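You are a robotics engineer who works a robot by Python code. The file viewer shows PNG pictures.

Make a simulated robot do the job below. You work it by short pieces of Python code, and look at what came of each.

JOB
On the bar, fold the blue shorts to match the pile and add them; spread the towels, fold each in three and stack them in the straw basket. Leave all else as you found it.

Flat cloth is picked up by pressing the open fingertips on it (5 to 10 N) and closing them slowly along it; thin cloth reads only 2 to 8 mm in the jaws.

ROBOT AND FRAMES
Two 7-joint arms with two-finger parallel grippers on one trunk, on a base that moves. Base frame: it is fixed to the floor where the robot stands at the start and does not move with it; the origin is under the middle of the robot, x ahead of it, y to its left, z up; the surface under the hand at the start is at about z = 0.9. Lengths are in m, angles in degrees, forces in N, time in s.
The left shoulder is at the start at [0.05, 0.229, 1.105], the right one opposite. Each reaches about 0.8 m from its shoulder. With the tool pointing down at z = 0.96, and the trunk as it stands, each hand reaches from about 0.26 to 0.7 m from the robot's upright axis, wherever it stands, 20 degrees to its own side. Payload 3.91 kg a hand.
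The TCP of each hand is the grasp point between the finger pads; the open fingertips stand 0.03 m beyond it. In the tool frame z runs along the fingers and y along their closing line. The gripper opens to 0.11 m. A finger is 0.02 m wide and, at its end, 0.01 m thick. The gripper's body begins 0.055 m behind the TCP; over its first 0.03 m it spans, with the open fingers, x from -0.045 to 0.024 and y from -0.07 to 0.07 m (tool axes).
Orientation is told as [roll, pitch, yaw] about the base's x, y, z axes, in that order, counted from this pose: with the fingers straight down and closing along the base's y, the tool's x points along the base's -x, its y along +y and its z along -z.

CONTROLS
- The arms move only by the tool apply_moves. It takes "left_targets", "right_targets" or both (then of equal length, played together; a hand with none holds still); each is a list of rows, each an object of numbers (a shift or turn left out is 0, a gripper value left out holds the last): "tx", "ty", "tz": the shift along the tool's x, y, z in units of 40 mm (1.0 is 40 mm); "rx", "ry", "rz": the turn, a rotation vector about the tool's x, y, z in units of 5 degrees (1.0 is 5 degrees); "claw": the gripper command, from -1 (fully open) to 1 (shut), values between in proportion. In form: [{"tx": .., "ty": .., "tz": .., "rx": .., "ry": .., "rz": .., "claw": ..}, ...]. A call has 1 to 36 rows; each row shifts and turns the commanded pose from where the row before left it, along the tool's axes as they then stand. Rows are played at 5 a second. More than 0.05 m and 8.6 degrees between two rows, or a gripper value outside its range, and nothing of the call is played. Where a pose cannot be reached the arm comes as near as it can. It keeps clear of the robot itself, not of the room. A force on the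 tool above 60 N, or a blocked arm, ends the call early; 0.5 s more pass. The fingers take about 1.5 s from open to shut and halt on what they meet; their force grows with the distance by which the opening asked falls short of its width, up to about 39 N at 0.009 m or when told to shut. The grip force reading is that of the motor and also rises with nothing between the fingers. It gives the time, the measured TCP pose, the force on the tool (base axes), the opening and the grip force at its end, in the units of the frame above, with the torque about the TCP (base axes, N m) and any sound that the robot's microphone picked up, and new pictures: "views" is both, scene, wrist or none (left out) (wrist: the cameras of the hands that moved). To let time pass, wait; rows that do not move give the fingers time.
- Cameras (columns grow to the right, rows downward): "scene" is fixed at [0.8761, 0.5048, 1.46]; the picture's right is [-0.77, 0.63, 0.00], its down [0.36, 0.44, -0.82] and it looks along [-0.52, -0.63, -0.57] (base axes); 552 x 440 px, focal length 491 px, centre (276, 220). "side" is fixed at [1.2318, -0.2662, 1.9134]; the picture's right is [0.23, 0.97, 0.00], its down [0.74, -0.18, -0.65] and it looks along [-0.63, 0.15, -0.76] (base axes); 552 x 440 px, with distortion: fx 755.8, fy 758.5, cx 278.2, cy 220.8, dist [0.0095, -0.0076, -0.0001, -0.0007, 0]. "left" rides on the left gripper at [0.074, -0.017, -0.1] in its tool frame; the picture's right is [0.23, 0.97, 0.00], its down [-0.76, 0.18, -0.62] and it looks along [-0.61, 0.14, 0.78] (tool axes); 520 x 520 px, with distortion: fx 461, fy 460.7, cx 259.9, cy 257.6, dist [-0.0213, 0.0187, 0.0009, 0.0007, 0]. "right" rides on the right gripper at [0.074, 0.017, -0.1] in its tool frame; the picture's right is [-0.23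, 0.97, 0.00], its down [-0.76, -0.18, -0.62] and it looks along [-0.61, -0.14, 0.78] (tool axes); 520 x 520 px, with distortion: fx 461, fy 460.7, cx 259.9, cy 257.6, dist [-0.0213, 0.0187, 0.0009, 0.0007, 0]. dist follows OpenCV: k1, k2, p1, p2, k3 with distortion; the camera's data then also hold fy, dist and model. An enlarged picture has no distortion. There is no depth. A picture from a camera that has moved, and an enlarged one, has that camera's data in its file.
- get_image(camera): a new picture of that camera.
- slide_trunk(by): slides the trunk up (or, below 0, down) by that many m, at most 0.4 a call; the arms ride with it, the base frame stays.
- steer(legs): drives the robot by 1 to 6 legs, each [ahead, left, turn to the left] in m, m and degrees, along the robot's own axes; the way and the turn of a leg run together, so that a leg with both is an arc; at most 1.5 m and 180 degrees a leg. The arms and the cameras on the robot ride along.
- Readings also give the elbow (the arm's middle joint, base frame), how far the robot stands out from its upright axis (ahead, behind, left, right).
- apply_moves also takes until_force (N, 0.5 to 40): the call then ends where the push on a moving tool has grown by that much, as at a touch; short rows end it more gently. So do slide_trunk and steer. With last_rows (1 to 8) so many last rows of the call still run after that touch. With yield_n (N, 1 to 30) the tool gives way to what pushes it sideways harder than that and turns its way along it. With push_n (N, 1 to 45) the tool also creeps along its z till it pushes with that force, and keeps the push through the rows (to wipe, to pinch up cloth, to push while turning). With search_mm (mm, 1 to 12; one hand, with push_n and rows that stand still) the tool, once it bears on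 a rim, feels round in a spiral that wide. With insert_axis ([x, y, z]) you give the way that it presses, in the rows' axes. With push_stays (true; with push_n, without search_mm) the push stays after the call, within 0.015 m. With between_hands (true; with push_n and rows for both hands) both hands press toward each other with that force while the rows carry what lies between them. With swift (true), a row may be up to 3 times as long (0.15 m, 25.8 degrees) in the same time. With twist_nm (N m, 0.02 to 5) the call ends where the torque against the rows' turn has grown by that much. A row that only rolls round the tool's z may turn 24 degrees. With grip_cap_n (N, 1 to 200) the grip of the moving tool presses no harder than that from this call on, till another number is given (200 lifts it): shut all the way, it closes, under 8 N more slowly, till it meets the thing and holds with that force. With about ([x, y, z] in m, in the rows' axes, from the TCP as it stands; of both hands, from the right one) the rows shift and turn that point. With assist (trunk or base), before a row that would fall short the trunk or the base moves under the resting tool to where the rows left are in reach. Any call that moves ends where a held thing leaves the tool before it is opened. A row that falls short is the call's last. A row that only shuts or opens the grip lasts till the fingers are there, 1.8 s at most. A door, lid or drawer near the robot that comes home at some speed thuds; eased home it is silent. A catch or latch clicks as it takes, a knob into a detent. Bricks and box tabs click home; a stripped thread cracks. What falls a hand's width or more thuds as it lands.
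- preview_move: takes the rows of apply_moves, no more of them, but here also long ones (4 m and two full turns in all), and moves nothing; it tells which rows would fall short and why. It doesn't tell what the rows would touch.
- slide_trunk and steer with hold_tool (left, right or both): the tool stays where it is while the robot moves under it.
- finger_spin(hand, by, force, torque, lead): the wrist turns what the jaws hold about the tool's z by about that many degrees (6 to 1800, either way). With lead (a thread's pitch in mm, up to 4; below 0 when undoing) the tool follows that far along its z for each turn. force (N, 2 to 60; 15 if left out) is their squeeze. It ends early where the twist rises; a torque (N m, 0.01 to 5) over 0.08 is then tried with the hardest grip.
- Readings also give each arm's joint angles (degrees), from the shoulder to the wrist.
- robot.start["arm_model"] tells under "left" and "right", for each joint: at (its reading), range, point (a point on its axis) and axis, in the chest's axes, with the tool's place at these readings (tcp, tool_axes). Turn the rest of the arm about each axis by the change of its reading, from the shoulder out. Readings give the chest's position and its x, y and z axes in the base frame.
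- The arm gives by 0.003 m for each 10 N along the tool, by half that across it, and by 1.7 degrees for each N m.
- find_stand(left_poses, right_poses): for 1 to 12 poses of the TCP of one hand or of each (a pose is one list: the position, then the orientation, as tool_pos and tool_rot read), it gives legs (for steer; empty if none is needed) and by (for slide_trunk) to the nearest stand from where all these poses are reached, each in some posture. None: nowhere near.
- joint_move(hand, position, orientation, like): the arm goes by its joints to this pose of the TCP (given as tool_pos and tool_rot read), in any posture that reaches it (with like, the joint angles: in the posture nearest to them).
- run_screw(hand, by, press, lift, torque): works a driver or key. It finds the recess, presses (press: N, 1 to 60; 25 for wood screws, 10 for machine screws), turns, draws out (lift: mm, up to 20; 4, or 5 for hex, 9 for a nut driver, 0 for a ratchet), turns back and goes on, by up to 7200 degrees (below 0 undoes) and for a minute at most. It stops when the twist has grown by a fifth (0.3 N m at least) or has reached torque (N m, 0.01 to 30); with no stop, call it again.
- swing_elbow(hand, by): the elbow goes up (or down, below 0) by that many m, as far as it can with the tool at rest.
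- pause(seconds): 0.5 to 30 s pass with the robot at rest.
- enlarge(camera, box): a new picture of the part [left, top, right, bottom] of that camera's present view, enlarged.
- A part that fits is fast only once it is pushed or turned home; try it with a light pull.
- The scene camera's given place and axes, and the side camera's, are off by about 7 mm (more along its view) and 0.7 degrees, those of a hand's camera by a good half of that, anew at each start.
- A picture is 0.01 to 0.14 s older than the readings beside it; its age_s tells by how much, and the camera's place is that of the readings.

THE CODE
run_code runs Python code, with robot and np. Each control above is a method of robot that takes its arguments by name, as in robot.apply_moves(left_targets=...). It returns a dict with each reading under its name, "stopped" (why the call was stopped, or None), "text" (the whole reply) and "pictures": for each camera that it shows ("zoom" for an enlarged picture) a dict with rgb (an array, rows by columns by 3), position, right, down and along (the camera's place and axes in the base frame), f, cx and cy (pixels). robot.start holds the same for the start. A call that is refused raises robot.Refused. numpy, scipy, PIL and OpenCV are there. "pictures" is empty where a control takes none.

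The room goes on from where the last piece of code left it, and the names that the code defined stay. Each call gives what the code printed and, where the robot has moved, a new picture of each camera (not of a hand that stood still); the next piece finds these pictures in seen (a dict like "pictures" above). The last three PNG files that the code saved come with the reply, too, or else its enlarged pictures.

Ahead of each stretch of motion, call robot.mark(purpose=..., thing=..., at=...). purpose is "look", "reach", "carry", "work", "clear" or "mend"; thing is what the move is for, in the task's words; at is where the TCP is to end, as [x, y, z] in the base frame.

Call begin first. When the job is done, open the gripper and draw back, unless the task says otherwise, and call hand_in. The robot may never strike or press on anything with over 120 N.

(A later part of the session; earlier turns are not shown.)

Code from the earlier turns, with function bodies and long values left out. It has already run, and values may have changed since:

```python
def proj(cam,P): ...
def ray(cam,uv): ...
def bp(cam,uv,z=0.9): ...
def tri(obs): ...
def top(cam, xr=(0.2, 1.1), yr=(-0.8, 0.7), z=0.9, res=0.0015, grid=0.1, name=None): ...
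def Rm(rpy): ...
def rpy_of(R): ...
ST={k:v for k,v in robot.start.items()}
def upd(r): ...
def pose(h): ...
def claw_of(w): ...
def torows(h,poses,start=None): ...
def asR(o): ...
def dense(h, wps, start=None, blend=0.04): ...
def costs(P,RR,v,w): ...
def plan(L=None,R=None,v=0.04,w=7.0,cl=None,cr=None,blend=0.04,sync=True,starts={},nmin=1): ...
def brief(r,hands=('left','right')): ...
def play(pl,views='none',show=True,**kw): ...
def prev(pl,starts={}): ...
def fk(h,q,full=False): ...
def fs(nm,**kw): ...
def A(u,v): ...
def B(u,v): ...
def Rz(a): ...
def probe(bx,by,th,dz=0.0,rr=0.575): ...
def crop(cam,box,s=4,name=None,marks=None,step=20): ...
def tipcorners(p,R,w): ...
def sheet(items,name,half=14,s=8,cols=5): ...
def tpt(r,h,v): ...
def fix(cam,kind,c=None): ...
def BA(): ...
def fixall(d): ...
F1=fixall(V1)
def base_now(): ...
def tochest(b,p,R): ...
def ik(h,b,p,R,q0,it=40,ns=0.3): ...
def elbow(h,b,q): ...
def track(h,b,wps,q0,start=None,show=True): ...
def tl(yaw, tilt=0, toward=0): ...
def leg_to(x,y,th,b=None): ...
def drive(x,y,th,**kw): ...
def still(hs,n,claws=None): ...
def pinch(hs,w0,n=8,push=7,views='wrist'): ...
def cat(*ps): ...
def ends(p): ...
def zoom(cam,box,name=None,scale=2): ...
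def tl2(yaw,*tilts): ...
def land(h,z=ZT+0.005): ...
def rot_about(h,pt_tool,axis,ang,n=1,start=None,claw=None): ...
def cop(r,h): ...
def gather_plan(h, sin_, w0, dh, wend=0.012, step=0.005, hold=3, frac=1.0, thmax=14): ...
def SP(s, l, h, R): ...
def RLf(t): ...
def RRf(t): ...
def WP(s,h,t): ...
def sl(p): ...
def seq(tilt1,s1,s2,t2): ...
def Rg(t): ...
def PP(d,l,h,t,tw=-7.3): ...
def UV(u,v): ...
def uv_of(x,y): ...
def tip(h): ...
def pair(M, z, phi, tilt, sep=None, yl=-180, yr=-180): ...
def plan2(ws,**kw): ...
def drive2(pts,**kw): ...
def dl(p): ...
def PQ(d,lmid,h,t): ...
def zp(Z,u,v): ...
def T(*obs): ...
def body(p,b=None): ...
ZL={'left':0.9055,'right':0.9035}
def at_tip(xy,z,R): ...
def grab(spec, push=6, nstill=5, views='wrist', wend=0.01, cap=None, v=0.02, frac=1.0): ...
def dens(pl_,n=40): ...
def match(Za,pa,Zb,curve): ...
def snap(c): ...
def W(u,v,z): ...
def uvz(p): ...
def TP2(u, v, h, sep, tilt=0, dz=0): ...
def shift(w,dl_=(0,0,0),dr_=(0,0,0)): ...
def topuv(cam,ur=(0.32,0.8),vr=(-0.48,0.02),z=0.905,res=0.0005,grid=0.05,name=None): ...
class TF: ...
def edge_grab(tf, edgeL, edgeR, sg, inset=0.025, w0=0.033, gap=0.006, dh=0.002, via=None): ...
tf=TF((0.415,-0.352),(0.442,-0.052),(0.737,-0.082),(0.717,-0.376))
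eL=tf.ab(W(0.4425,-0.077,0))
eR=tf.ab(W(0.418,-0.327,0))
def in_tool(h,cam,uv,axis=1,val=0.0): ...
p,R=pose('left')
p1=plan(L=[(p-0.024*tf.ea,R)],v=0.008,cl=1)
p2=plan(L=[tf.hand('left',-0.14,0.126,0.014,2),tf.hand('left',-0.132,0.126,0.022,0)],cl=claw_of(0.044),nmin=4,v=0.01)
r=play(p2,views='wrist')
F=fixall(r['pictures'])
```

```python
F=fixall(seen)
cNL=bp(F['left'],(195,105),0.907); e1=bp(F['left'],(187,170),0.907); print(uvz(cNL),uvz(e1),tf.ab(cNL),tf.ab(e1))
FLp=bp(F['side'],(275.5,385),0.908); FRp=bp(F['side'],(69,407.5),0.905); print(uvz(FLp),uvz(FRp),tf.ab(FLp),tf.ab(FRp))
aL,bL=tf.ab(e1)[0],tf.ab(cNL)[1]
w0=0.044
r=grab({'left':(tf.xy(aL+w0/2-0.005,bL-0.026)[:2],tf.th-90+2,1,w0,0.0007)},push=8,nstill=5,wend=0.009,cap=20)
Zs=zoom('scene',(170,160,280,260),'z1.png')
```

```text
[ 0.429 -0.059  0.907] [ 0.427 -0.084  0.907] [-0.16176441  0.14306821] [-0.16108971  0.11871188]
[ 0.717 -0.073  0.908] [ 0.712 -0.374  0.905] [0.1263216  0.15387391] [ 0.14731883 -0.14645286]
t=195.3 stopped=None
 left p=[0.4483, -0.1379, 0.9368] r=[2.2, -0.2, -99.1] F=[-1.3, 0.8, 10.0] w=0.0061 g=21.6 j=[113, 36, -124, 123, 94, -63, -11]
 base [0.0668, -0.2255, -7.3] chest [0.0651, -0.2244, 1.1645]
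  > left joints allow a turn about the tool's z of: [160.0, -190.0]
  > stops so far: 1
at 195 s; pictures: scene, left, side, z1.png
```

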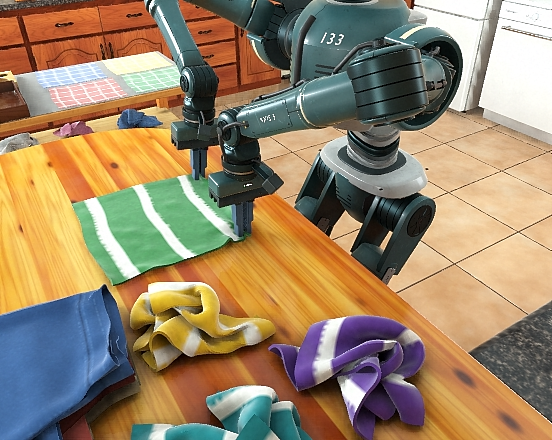

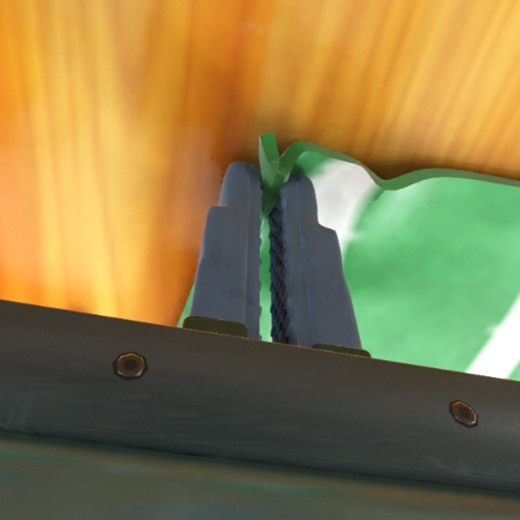

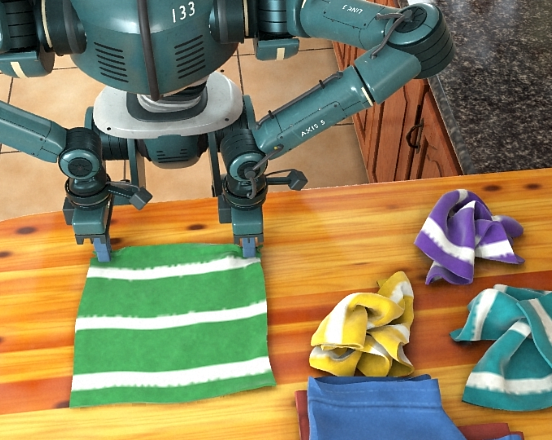

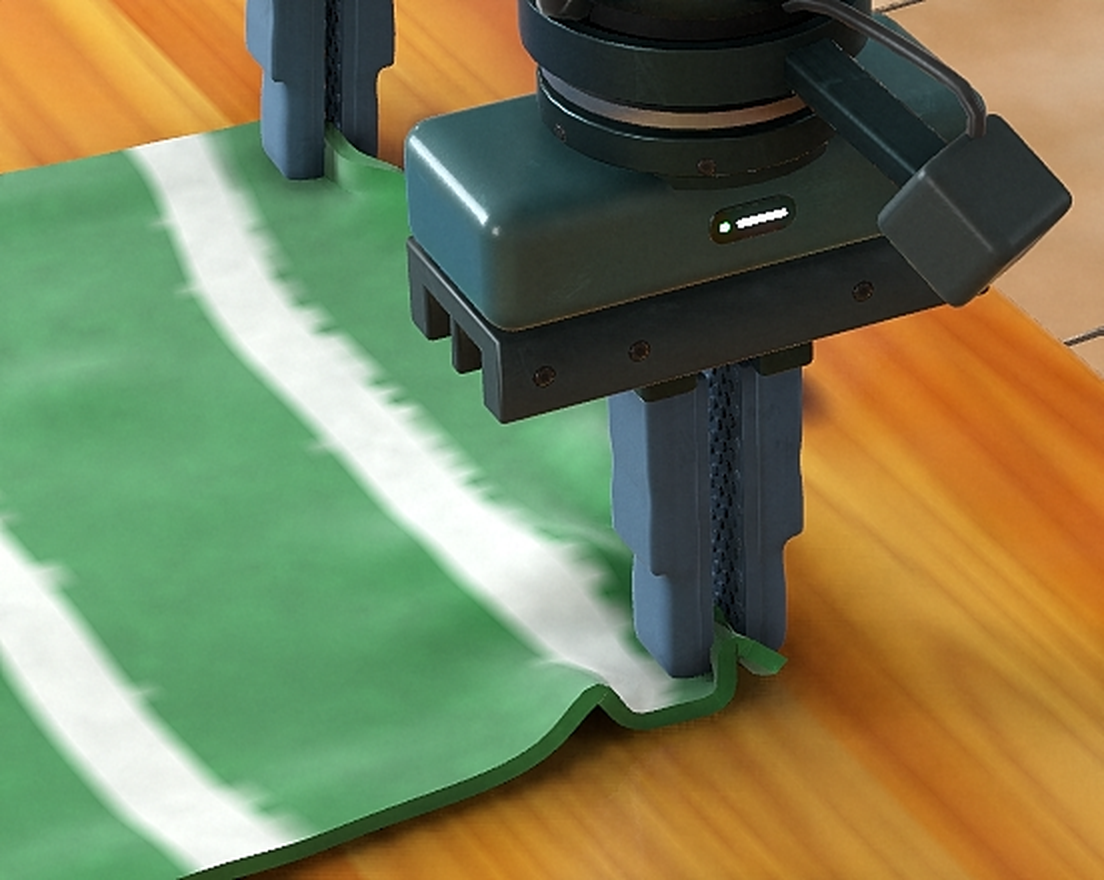

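```python
tf=TF((0.411,-0.352),(0.419,-0.059),(0.717,-0.073),(0.712,-0.374)); print(tf.th,[np.round(tf.ab(tip(h)),4) for h in('left','right')])
def fold_plan(tf,sg,a_edge,bite,hland,tilt_end=22,over=0.0):
    # sg=+1: fold away from me; a_edge: where the held hem shall lie; hland: fingertip height at the end
    wp={}; en={}
    for h in('left','right'):
        a0,b=tf.ab(tip(h)); a1=a_edge-sg*bite[h]; am=(a0+a1)/2; rad=abs(a1-a0)/2; ws=[]
        for ph,t in((25,5),(60,0),(95,-8),(130,-16),(160,-tilt_end)):
            ws.append(tf.hand(h,am-sg*rad*np.cos(np.radians(ph)),b,0.003+hland*ph/180+0.92*rad*np.sin(np.radians(ph)),sg*t))
        ws.append(tf.hand(h,a1+sg*over,b,hland,-sg*tilt_end)); wp[h]=ws; en[h]=(a1,b)
    return plan(L=wp['left'],R=wp['right'],v=0.02,w=6,cl=1,cr=1,blend=0.02),en
def release_plan(tf,sg,en,bite,hland,start,tilt_end=22,up=0.06):
    p1=plan(L=[tf.hand('left',en['left'][0]+sg*0.008,en['left'][1],hland+0.002,-sg*15)],R=[tf.hand('right',en['right'][0]+sg*0.008,en['right'][1],hland+0.002,-sg*15)],cl=claw_of(0.022),cr=claw_of(0.022),nmin=3,starts=start)
    w={h:[tf.hand(h,en[h][0]+sg*(bite[h]+0.012),en[h][1],hland+0.002,-sg*3),tf.hand(h,en[h][0]+sg*(bite[h]+0.022),en[h][1],up,0)] for h in en}
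    p2=plan(L=w['left'],R=w['right'],v=0.018,blend=0.01,starts=ends(p1))
    return cat(p1,p2)
bite={'left':0.032,'right':0.02}
pf,en=fold_plan(tf,1,0.04,bite,0.014)
robot.mark(purpose='work',thing='green towel',at=list(np.round(pf['left'][-1][0],3)))
pl=cat(pf,release_plan(tf,1,en,bite,0.014,ends(pf)))
r=prev(pl)
if 'short' not in r['text']:
    r=play(pl,views='both'); Zs=zoom('scene',(60,140,290,300),'z1.png')
```

```text
-8.551983285029326 [array([-0.1081,  0.1213]), array([-0.1188, -0.1188])]
22 rows: every row is in reach
t=200.2 stopped=None
 left p=[0.618, -0.1628, 0.9924] r=[-0.1, 0.0, -98.6] F=[-0.1, -0.4, 0.1] w=0.0221 g=0.2 j=[109, 23, -117, 78, 112, -76, -44]
 right p=[0.5822, -0.402, 0.9897] r=[-0.4, -0.3, -98.6] F=[0.1, 0.2, 0.0] w=0.0218 g=0.0 j=[112, 19, -123, 78, -63, 72, -40]
 base [0.0668, -0.2255, -7.3] chest [0.0662, -0.2244, 1.1654]
  > left joints allow a turn about the tool's z of: [130.0, -220.0]
  > right joints allow a turn about the tool's z of: [220.0, -130.0]
  > stops so far: 1
at 200 s; pictures: scene, right, left, side, z1.png
```

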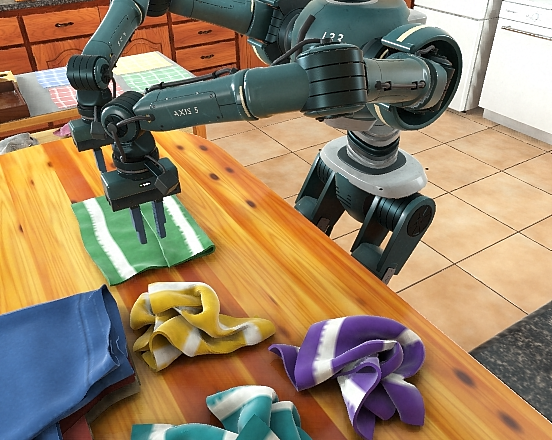

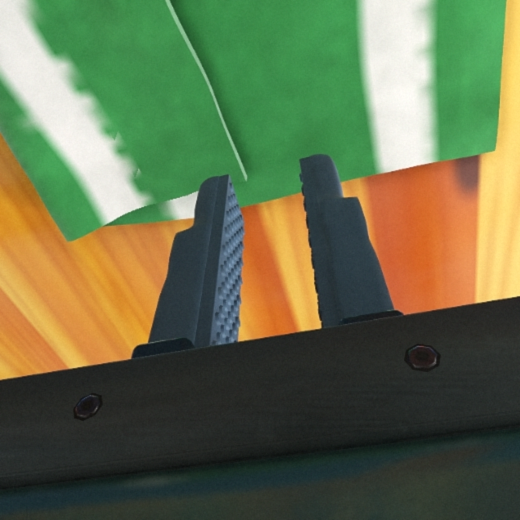

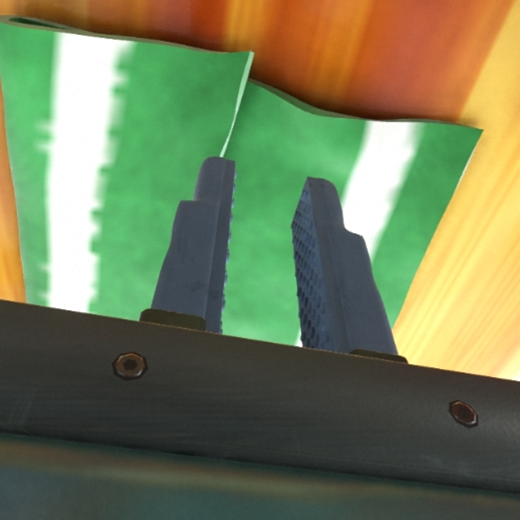

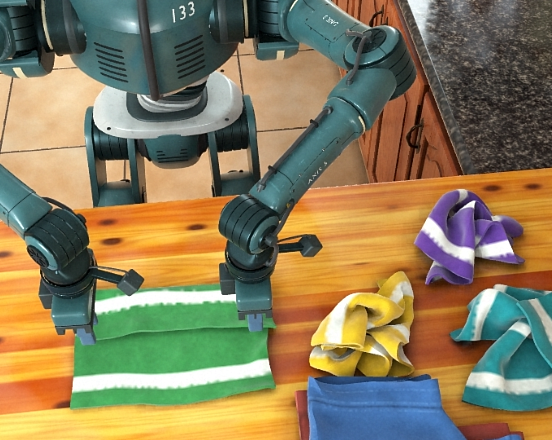

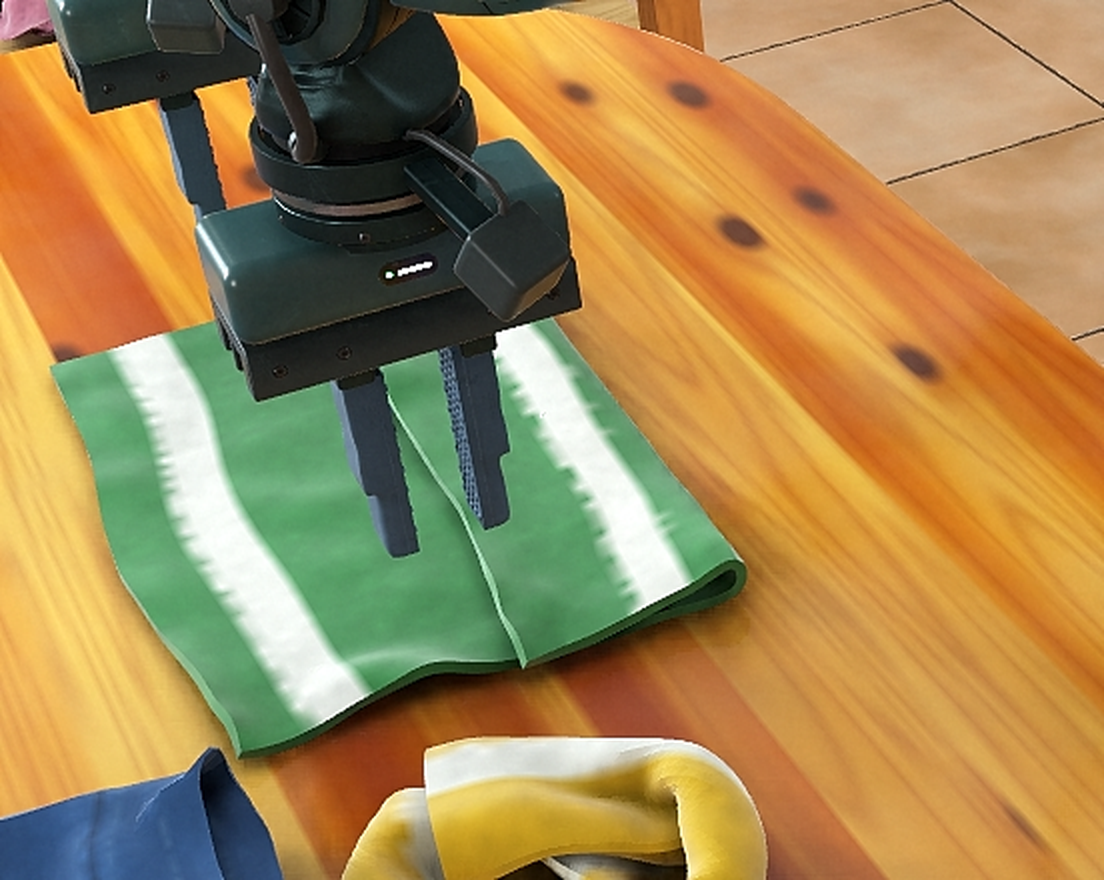

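```python
F=fixall(seen)
def ab_(cam,p,z): return np.round(tf.ab(bp(cam,p,z)),4)
print('R: fold',ab_(F['right'],(70,241),0.91),'hem',ab_(F['right'],(246,179),0.91),'far corner',ab_(F['right'],(495,150),0.906),ab_(F['right'],(501,80),0.906))
print('L: fold',ab_(F['left'],(0,20),0.91),ab_(F['left'],(20,290),0.91),'hem',ab_(F['left'],(252,52),0.911),'far corner',ab_(F['left'],(483,129),0.909),ab_(F['left'],(455,195),0.909))
print('scene fold L',ab_(Zs,(745/2,575/2),0.909),'FL',np.round(tf.ab(T(zp(Zs,240,752),(F['left'],(483,129)))[0]),4),T(zp(Zs,240,752),(F['left'],(483,129))))
```

```text
R: fold [-0.0473 -0.1533] hem [ 0.0465 -0.1395] far corner [ 0.1549 -0.152 ] [ 0.1548 -0.1213]
L: fold [-0.0415  0.1402] [-0.0459  0.0026] hem [0.0504 0.1503] far corner [0.1522 0.1421] [0.1562 0.11  ]
scene fold L [-0.0426  0.145 ] FL [0.1507 0.1432] (array([ 0.7086, -0.155 ,  0.9091]), np.float64(1.5))
at 200 s; pictures: none, as the robot has not moved
```

```python
def edge_grab(tf,edgeL,edgeR,sg,inset=0.026,w0=0.044,gap=0.005,dh=0.0007,via=None,push=8):
    spec={}; pre={}
    for h,(a,b),s in(('left',edgeL,-1),('right',edgeR,1)):
        ac=a+sg*(w0/2-gap); bb=b+s*inset
        spec[h]=(tf.xy(ac,bb)[:2],tf.th-90,sg,w0,dh); pre[h]=(via[h] if via else [])+[tf.hand(h,ac,bb,0.035,sg*1.0)]
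    pl=plan(L=pre['left'],R=pre['right'],v=0.035,cl=claw_of(w0),cr=claw_of(w0),nmin=3); r=robot.preview_move(**{h+'_targets':torows(h,pl[h]) for h in pl}); assert 'short' not in r['text'],r['text']
    play(pl,show=False)
    return grab(spec,nstill=5,wend=0.009,cap=20,push=push)
robot.mark(purpose='reach',thing='green towel',at=list(np.round(tf.xy(0.138,0.117)+[0,0,0.936],3)))
r=edge_grab(tf,(0.1555,0.143),(0.155,-0.152),-1)
print([np.round(tf.ab(tip(h)),4) for h in('left','right')])
Zs=zoom('scene',(50,170,200,300),'z1.png')
```

```text
t=206.1 stopped=None
 left p=[0.6762, -0.1773, 0.9379] r=[-1.9, 0.0, -98.5] F=[-0.2, 0.3, 8.6] w=0.0035 g=21.1 j=[97, 12, -116, 51, 112, -78, -57]
 right p=[0.6412, -0.4169, 0.9369] r=[-1.7, 0.3, -98.8] F=[2.4, 0.1, 7.4] w=0.0058 g=18.8 j=[99, 11, -121, 53, -63, 74, -53]
 base [0.0668, -0.2255, -7.3] chest [0.0649, -0.2243, 1.1648]
  > left joints allow a turn about the tool's z of: [110.0, -230.0]
  > right joints allow a turn about the tool's z of: [230.0, -120.0]
  > stops so far: 1
[array([0.121 , 0.1164]), array([ 0.1221, -0.1256])]
at 206 s; pictures: scene, right, left, side, z1.png
```

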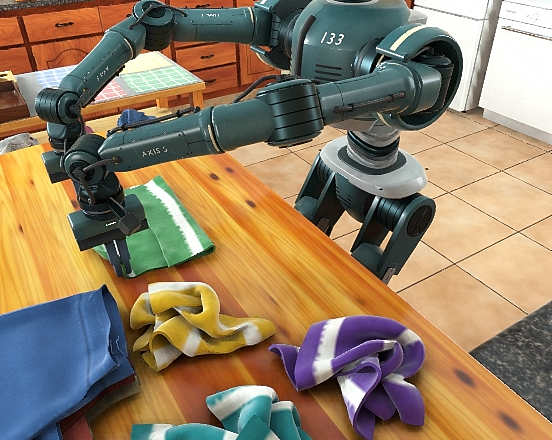

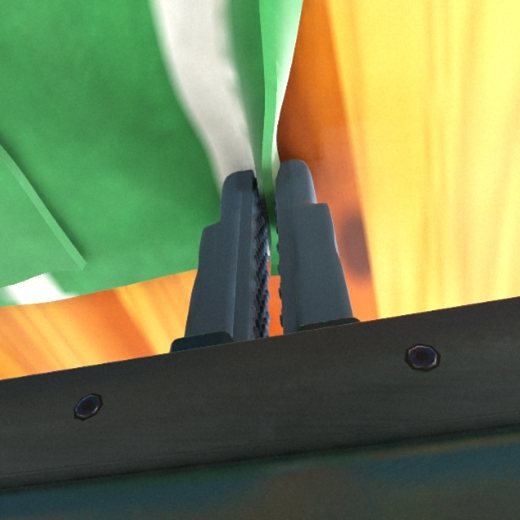

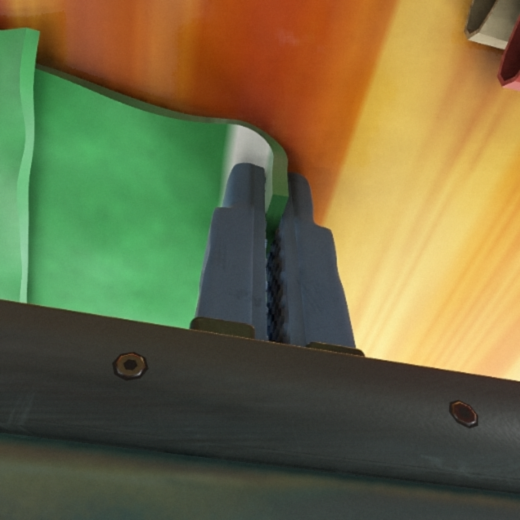

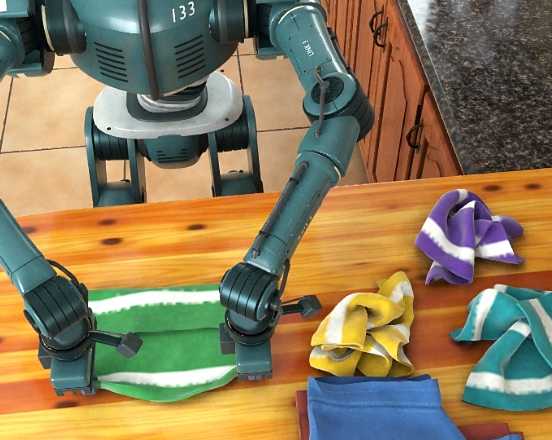

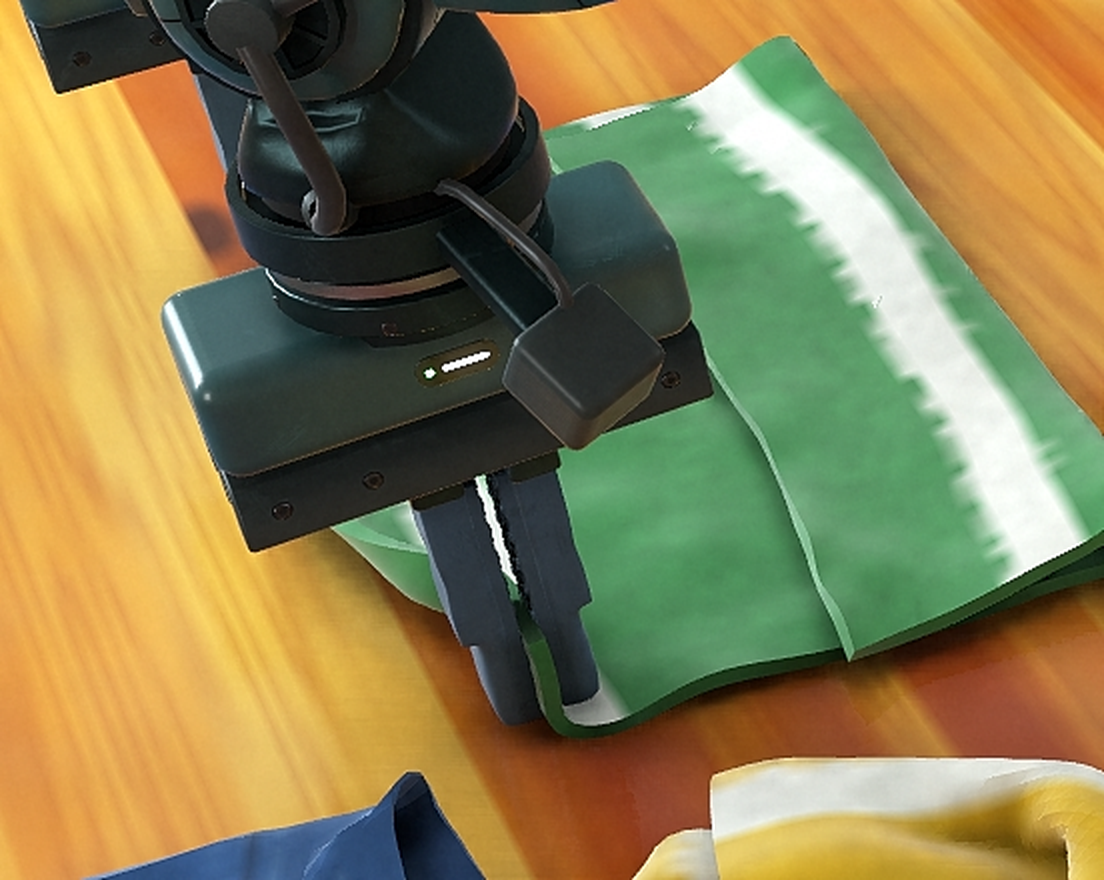

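```python
bite={'left':0.034,'right':0.034}
pf,en=fold_plan(tf,-1,-0.038,bite,0.019)
robot.mark(purpose='work',thing='green towel',at=list(np.round(pf['left'][-1][0],3)))
pl=cat(pf,release_plan(tf,-1,en,bite,0.020,ends(pf),up=0.08))
r=prev(pl)
if 'short' not in r['text']:
    r=play(pl,views='both'); Zs=zoom('scene',(90,160,240,290),'z1.png')
```

```text
20 rows: every row is in reach
t=210.5 stopped=None
 left p=[0.4963, -0.15, 1.0116] r=[-0.1, -0.1, -98.5] F=[-0.2, -0.4, -0.1] w=0.0221 g=0.1 j=[119, 34, -118, 110, 110, -72, -24]
 right p=[0.4593, -0.3889, 1.0091] r=[-0.2, -0.2, -98.4] F=[0.1, 0.1, -0.1] w=0.0218 g=0.1 j=[119, 31, -118, 110, -70, 72, -19]
 base [0.0668, -0.2255, -7.3] chest [0.0661, -0.2246, 1.1649]
  > left joints allow a turn about the tool's z of: [150.0, -210.0]
  > right joints allow a turn about the tool's z of: [210.0, -150.0]
  > stops so far: 1
at 211 s; pictures: scene, right, left, side, z1.png
```

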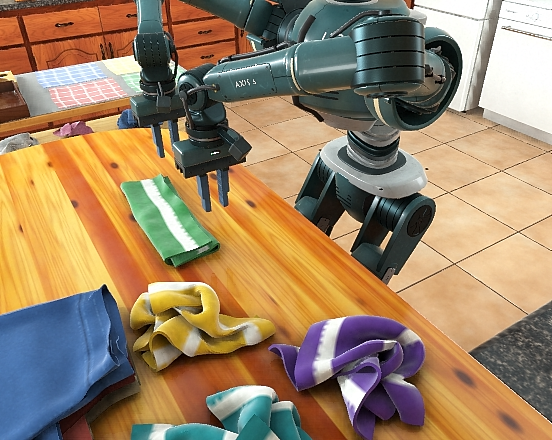

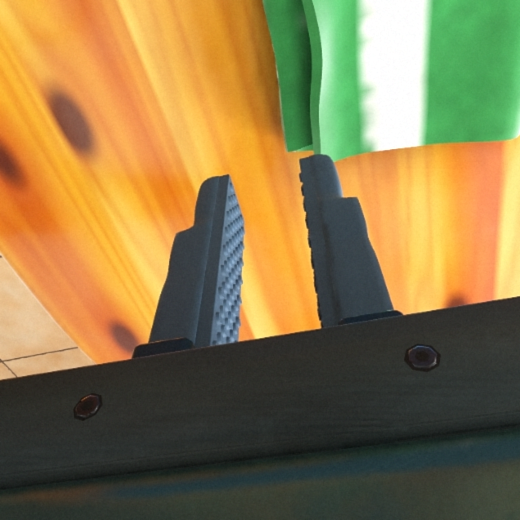

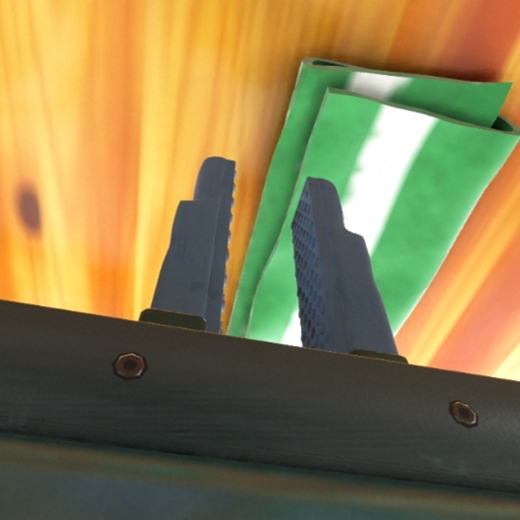

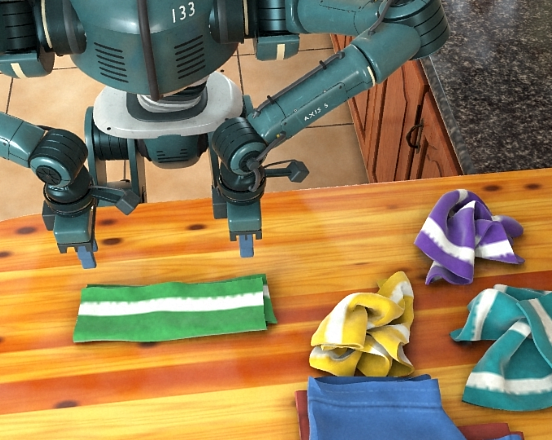

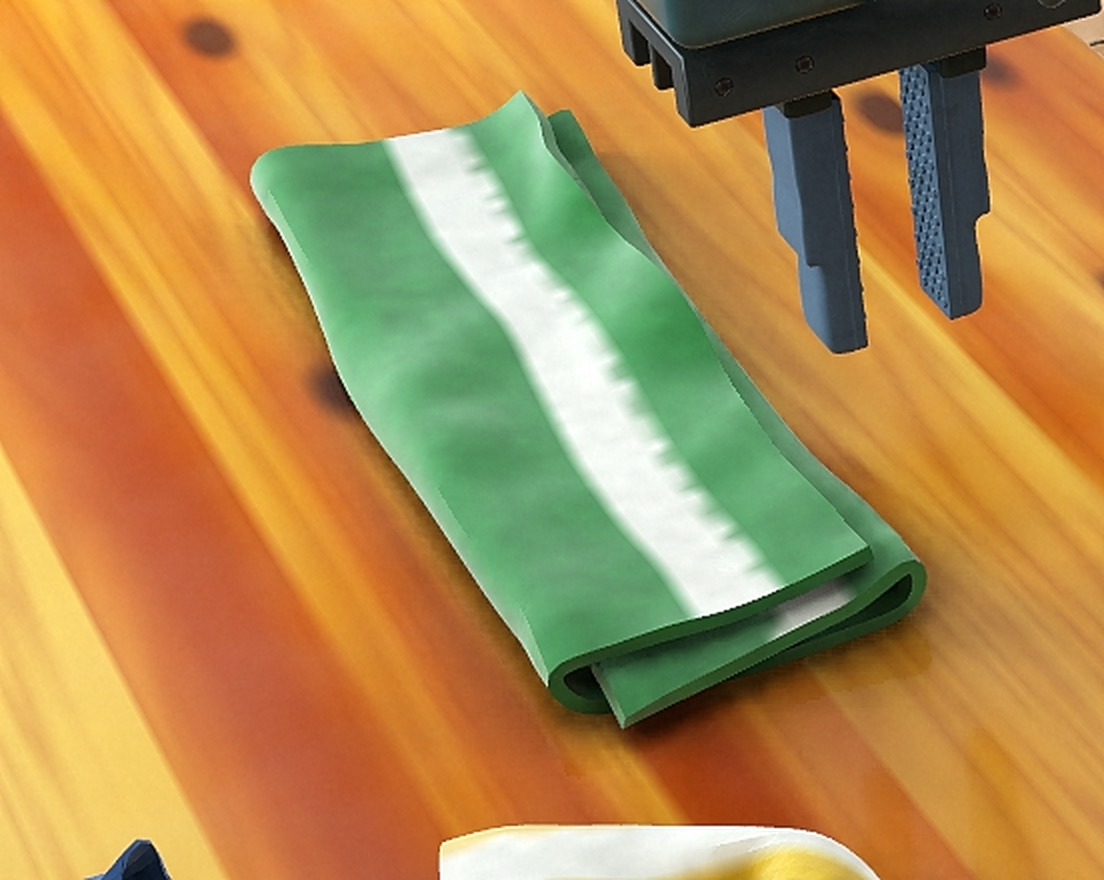

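```python
F=fixall(seen)
print('right end',[ab_(F['right'],p,z) for p,z in[((287,151),0.908),((330,161),0.918),((400,149),0.914),((519,137),0.912)]],'side',[ab_(F['side'],p,0.912) for p in[(82,289),(74,340),(266,274),(277,322)]])
def end_pose(tf,a,b,h,tilt): return at_tip(tf.xy(a,b),ZL['left']+h,tl2(tf.th,(tilt,tf.th+90)))
robot.mark(purpose='reach',thing='green towel',at=list(np.round(tf.xy(0.008,-0.134)+[0,0,0.94],3)))
RPARK=(W(0.47,-0.60,1.12),tl2(-96,(20,84)))
pl=plan(L=[end_pose(tf,0.008,0.0,0.09,0),end_pose(tf,0.008,-0.134,0.06,5)],R=[(W(0.49,-0.50,1.08),tl2(-97,(12,84))),RPARK],cl=claw_of(0.055),w=8)
r=prev(pl)
if 'short' not in r['text']:
    r=play(pl,views='wrist'); F=fixall(r['pictures'])
    crop(F['left'],(0,0,520,400),s=2,marks=proj(F['left'],land('left',0.91))[0],name='z2.png',step=50)
crop(F1['left'],(50,120,330,360),s=4,name='z3.png')
```

```text
right end [array([-0.0574, -0.1458]), array([-0.0385, -0.1503]), array([-0.006 , -0.1535]), array([ 0.0479, -0.1606])] side [array([-0.0504, -0.1501]), array([ 0.0447, -0.1544]), array([-0.0539,  0.1486]), array([0.0399, 0.1589])]
16 rows: every row is in reach
t=214.2 stopped=None
 left p=[0.5265, -0.4108, 0.9944] r=[4.9, 0.2, -8.6] F=[0.0, -0.4, 0.1] w=0.0550 g=0.0 j=[106, -19, -115, 50, 119, -82, 62]
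 right p=[0.4019, -0.6474, 1.12] r=[0.3, 20.0, -96.1] F=[0.1, 0.2, -0.2] w=0.0218 g=0.2 j=[131, 79, -112, 100, -60, 98, -65]
 base [0.0668, -0.2255, -7.3] chest [0.0661, -0.2245, 1.1645]
  > left joints allow a turn about the tool's z of: [230.0, -110.0]
  > right joints allow a turn about the tool's z of: [240.0, -100.0]
  > stops so far: 1
at 214 s; pictures: scene, right, left, side, z2.png, z3.png
```

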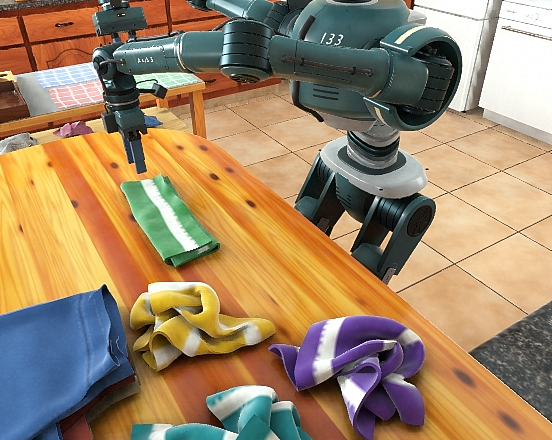

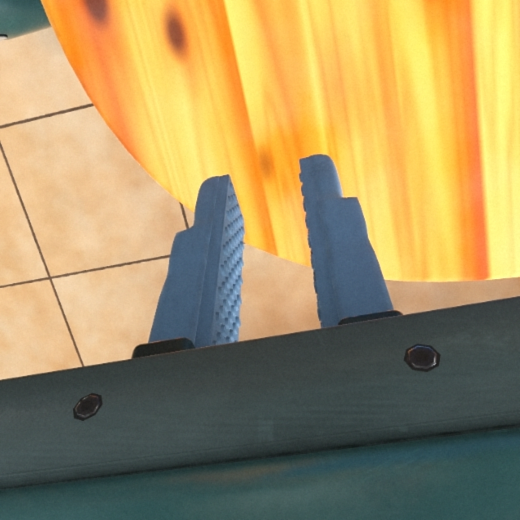

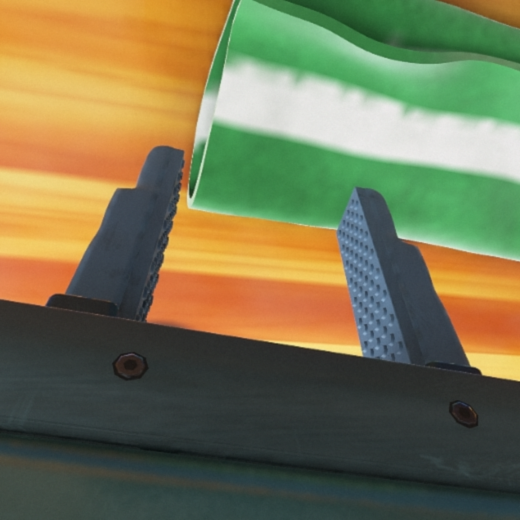

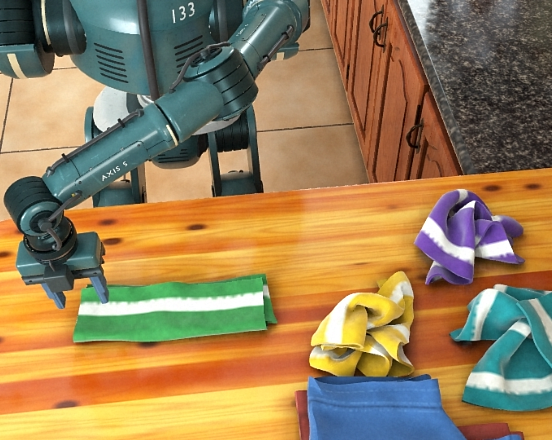

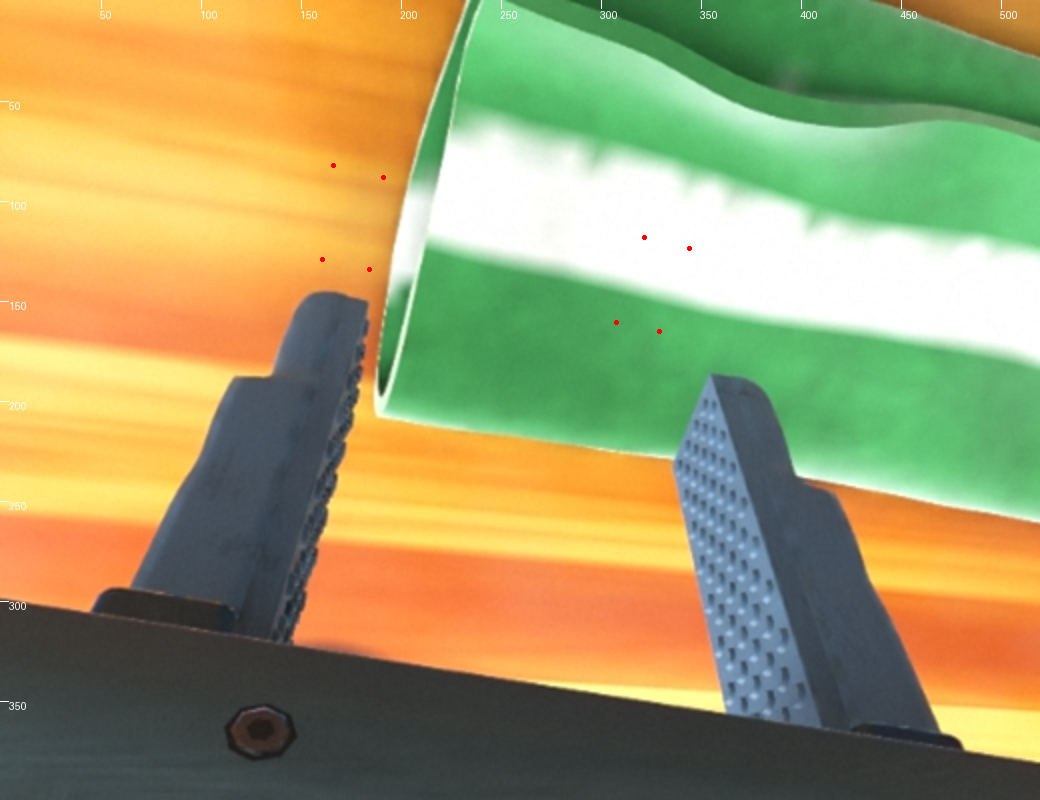

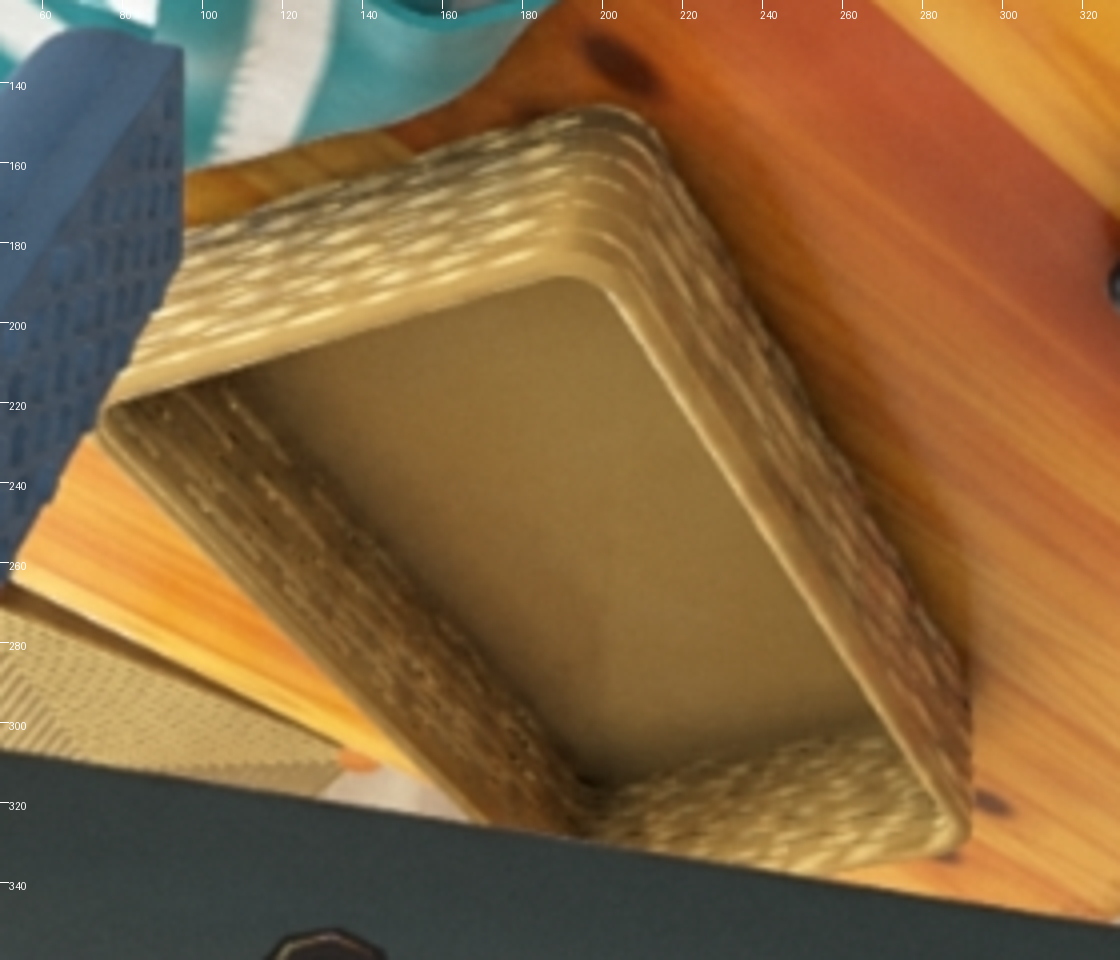

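```python
c=F1['left']
print('outer bottom',[np.round(bp(c,p,0.9015),3)[:2] for p in[(100,174),(190,147),(215,157),(291,282)]])
print('inner bottom',[np.round(bp(c,p,0.906),3)[:2] for p in[(110,215),(150,268),(195,316),(268,300)]])
for z in(0.975,0.985,0.995): print('rim',z,[np.round(bp(c,p,z),3)[:2] for p in[(76,221),(198,186),(285,324),(170,322)]])
robot.mark(purpose='reach',thing='green towel',at=list(np.round(tf.xy(-0.001,-0.135)+[0,0,0.94],3)))
r=grab({'left':(tf.xy(-0.001,-0.1355)[:2],tf.th,1,0.055,0.006)},push=8,nstill=5,wend=0.014,cap=20)
Zs=zoom('scene',(90,140,240,270),'z1.png')
```

```text
outer bottom [array([0.832, 0.276]), array([0.709, 0.352]), array([0.702, 0.387]), array([0.848, 0.648])]
inner bottom [array([0.896, 0.32 ]), array([0.975, 0.43 ]), array([1.055, 0.573]), array([0.914, 0.648])]
rim 0.975 [array([0.861, 0.274]), array([0.7 , 0.37]), array([0.873, 0.656]), array([1.004, 0.5  ])]
rim 0.985 [array([0.849, 0.273]), array([0.692, 0.366]), array([0.861, 0.646]), array([0.988, 0.493])]
rim 0.995 [array([0.837, 0.271]), array([0.683, 0.363]), array([0.848, 0.636]), array([0.973, 0.487])]
t=219.1 stopped=None
 left p=[0.5192, -0.395, 0.9411] r=[12.2, 0.0, -8.5] F=[-0.8, -2.1, 8.0] w=0.0115 g=17.2 j=[99, -20, -116, 50, 111, -85, 65]
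 base [0.0668, -0.2255, -7.3] chest [0.0655, -0.2244, 1.1649]
  > left joints allow a turn about the tool's z of: [230.0, -110.0]
  > stops so far: 1
at 219 s; pictures: scene, left, side, z1.png
```

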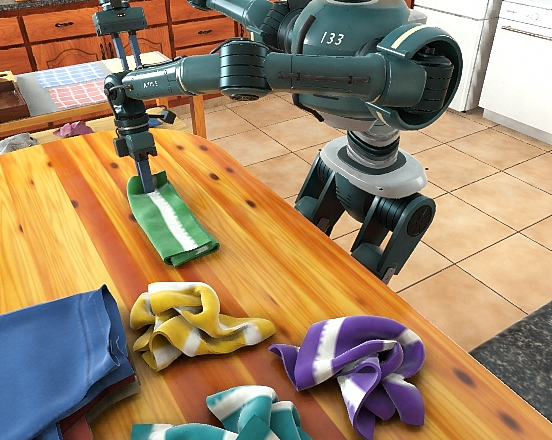

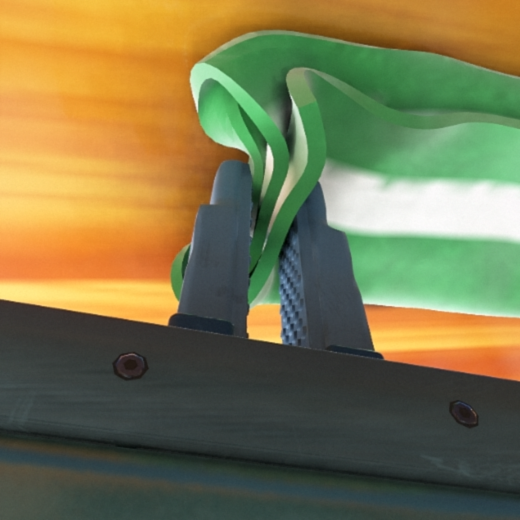

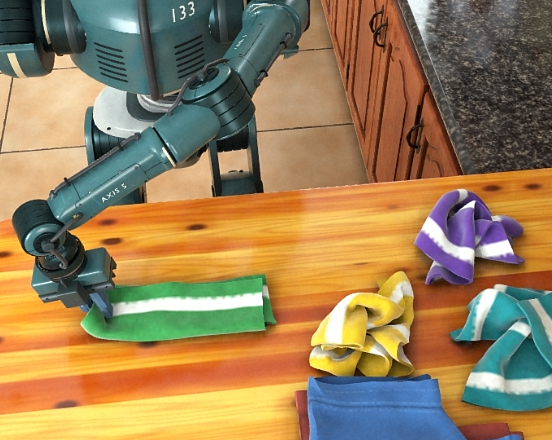

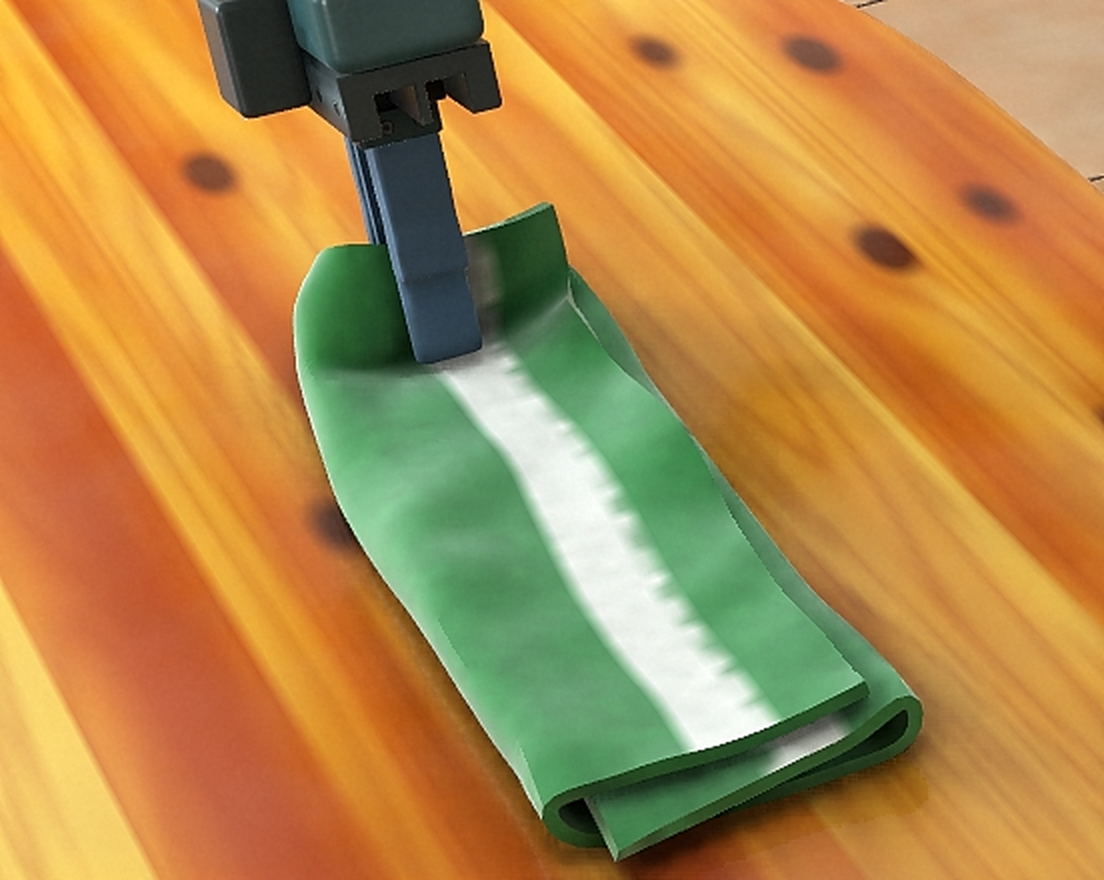

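```python
BH=60.0; eB=Rz(BH)@np.array([1.,0,0]); nB=Rz(BH-90)@np.array([1.,0,0])
def BP(e,n,h,tilt): return at_tip((e*eB+n*nB)[:2],0.908+h,tl2(BH-90,(tilt,BH)))
bK=(*UV(0.10,0.02),-43,1.165)
q=track('left',bK,[at_tip((0.66,0.08),1.27,tl2(-40,(15,50))),BP(0.80,0.515,0.36,40),BP(0.975,0.515,0.32,68),BP(0.975,0.515,0.265,68),BP(0.85,0.515,0.13,35),BP(0.76,0.515,0.04,10),BP(0.737,0.515,0.012,5)],ST['left_joint angles'])
robot.mark(purpose='carry',thing='green towel',at=[0.81,0.38,0.95])
pl=plan(L=[at_tip(tf.xy(0,-0.10),0.99,tl2(tf.th,(12,81))),at_tip(tf.xy(0,0.02),1.16,tl2(tf.th,(10,81))),at_tip(tf.xy(-0.03,0.27),1.275,tl2(-5,(15,85)))],v=0.04,cl=1)
r=prev(pl); assert 'short' not in r['text']
r=play(pl,show=False)
r=drive(*bK[:3]); print(uv_of(*base_now()[:2]))
```

```text
left [0.655 0.074 1.299] [ 15.   0. -40.] q [ 168   48 -145   85  116 -113   17] err 0.019 0.2 elbow [0.49 0.27 1.37]
  left [0.836 0.419 1.291] [ 40.  -0. -30.] q [ 155   73 -116   46   36 -105  -41] err 0.050 4.8 elbow [0.53 0.32 1.26]
  left [0.92  0.563 1.239] [ 68.  -0. -30.] q [ 130   72 -111   14   28  -54  -39] err 0.007 0.5 elbow [0.56 0.29 1.23]
  left [0.92  0.563 1.184] [ 68.  -0. -30.] q [ 121   78 -106   21   26  -54  -33] err 0.000 0.0 elbow [0.55 0.31 1.2 ]
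  left [0.862 0.464 1.063] [ 35.  -0. -30.] q [114  92 -99  53  50 -84 -29] err 0.000 0.0 elbow [0.51 0.36 1.16]
  left [0.823 0.396 0.978] [ 10.   0. -30.] q [ 104   94 -103   55   79  -87  -26] err 0.000 0.0 elbow [0.51 0.37 1.16]
  left [0.813 0.378 0.95 ] [  5.   0. -30.] q [ 101   94 -105   56   87  -84  -25] err 0.000 0.0 elbow [0.5  0.37 1.16]
16 rows: every row is in reach
leg [-0.0693, 0.2308, -35.7] took 3.0
t=225.6 stopped=None
 left p=[0.6173, -0.1092, 1.3001] r=[14.8, 0.0, -41.8] F=[-0.5, -0.3, -0.2] w=0.0090 g=18.3 j=[146, 32, -121, 73, 120, -115, 33]
 right p=[0.1167, -0.532, 1.12] r=[0.2, 19.9, -133.1] F=[0.1, 0.1, -0.3] w=0.0218 g=0.1 j=[131, 79, -112, 101, -60, 98, -65]
 base [0.1025, 0.0036, -44.5] chest [0.1029, 0.0076, 1.1648]
  > stops so far: 1
 stands out [0.5, 0.3, 0.45, 0.59]
(0.1015167, 0.01464912)
at 226 s; pictures: scene, right, left, side
```

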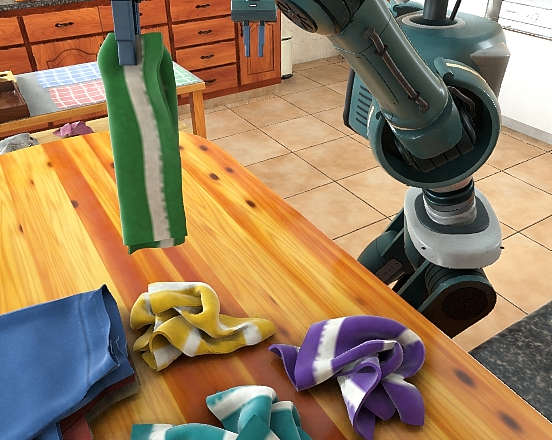

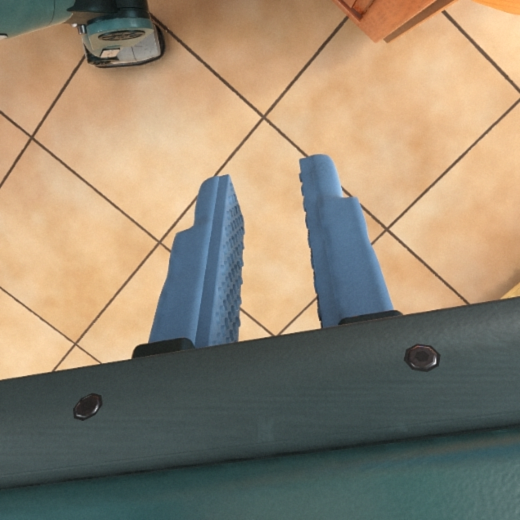

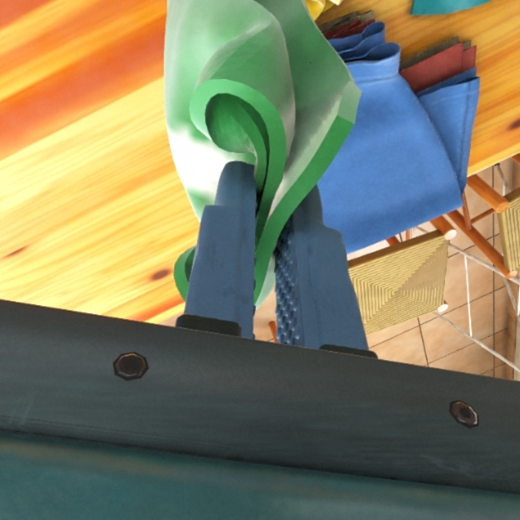

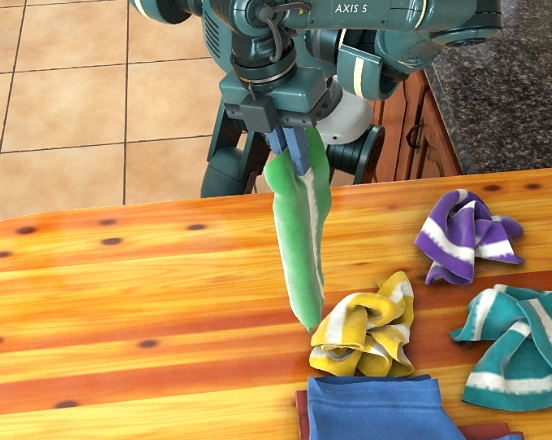

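```python
pl=plan(L=[at_tip((0.80,0.17),1.27,tl2(-35,(50,52))),BP(0.86,0.515,0.35,68)],v=0.04,cl=1,blend=0.08)
r=prev(pl); assert 'short' not in r['text']
r=play(pl,views='none'); print(ST['left_elbow'])
cb=snap('left'); top(cb,xr=(0.6,1.15),yr=(0.2,0.8),z=0.906,res=0.0007,grid=0.05,name='z1.png')
```

```text
17 rows: every row is in reach
t=231.8 stopped=None
 left p=[0.862, 0.4635, 1.2693] r=[67.9, 0.3, -30.2] F=[-0.3, -1.1, 0.1] w=0.0090 g=17.7 j=[152, 90, -113, 65, 8, -89, -39]
 base [0.1026, 0.0038, -44.5] chest [0.1029, 0.0076, 1.1648]
  > left joints allow a turn about the tool's z of: [130.0, -210.0]
  > stops so far: 1
[0.5258, 0.348, 1.176]
at 232 s; pictures: scene, left, side, z1.png
```

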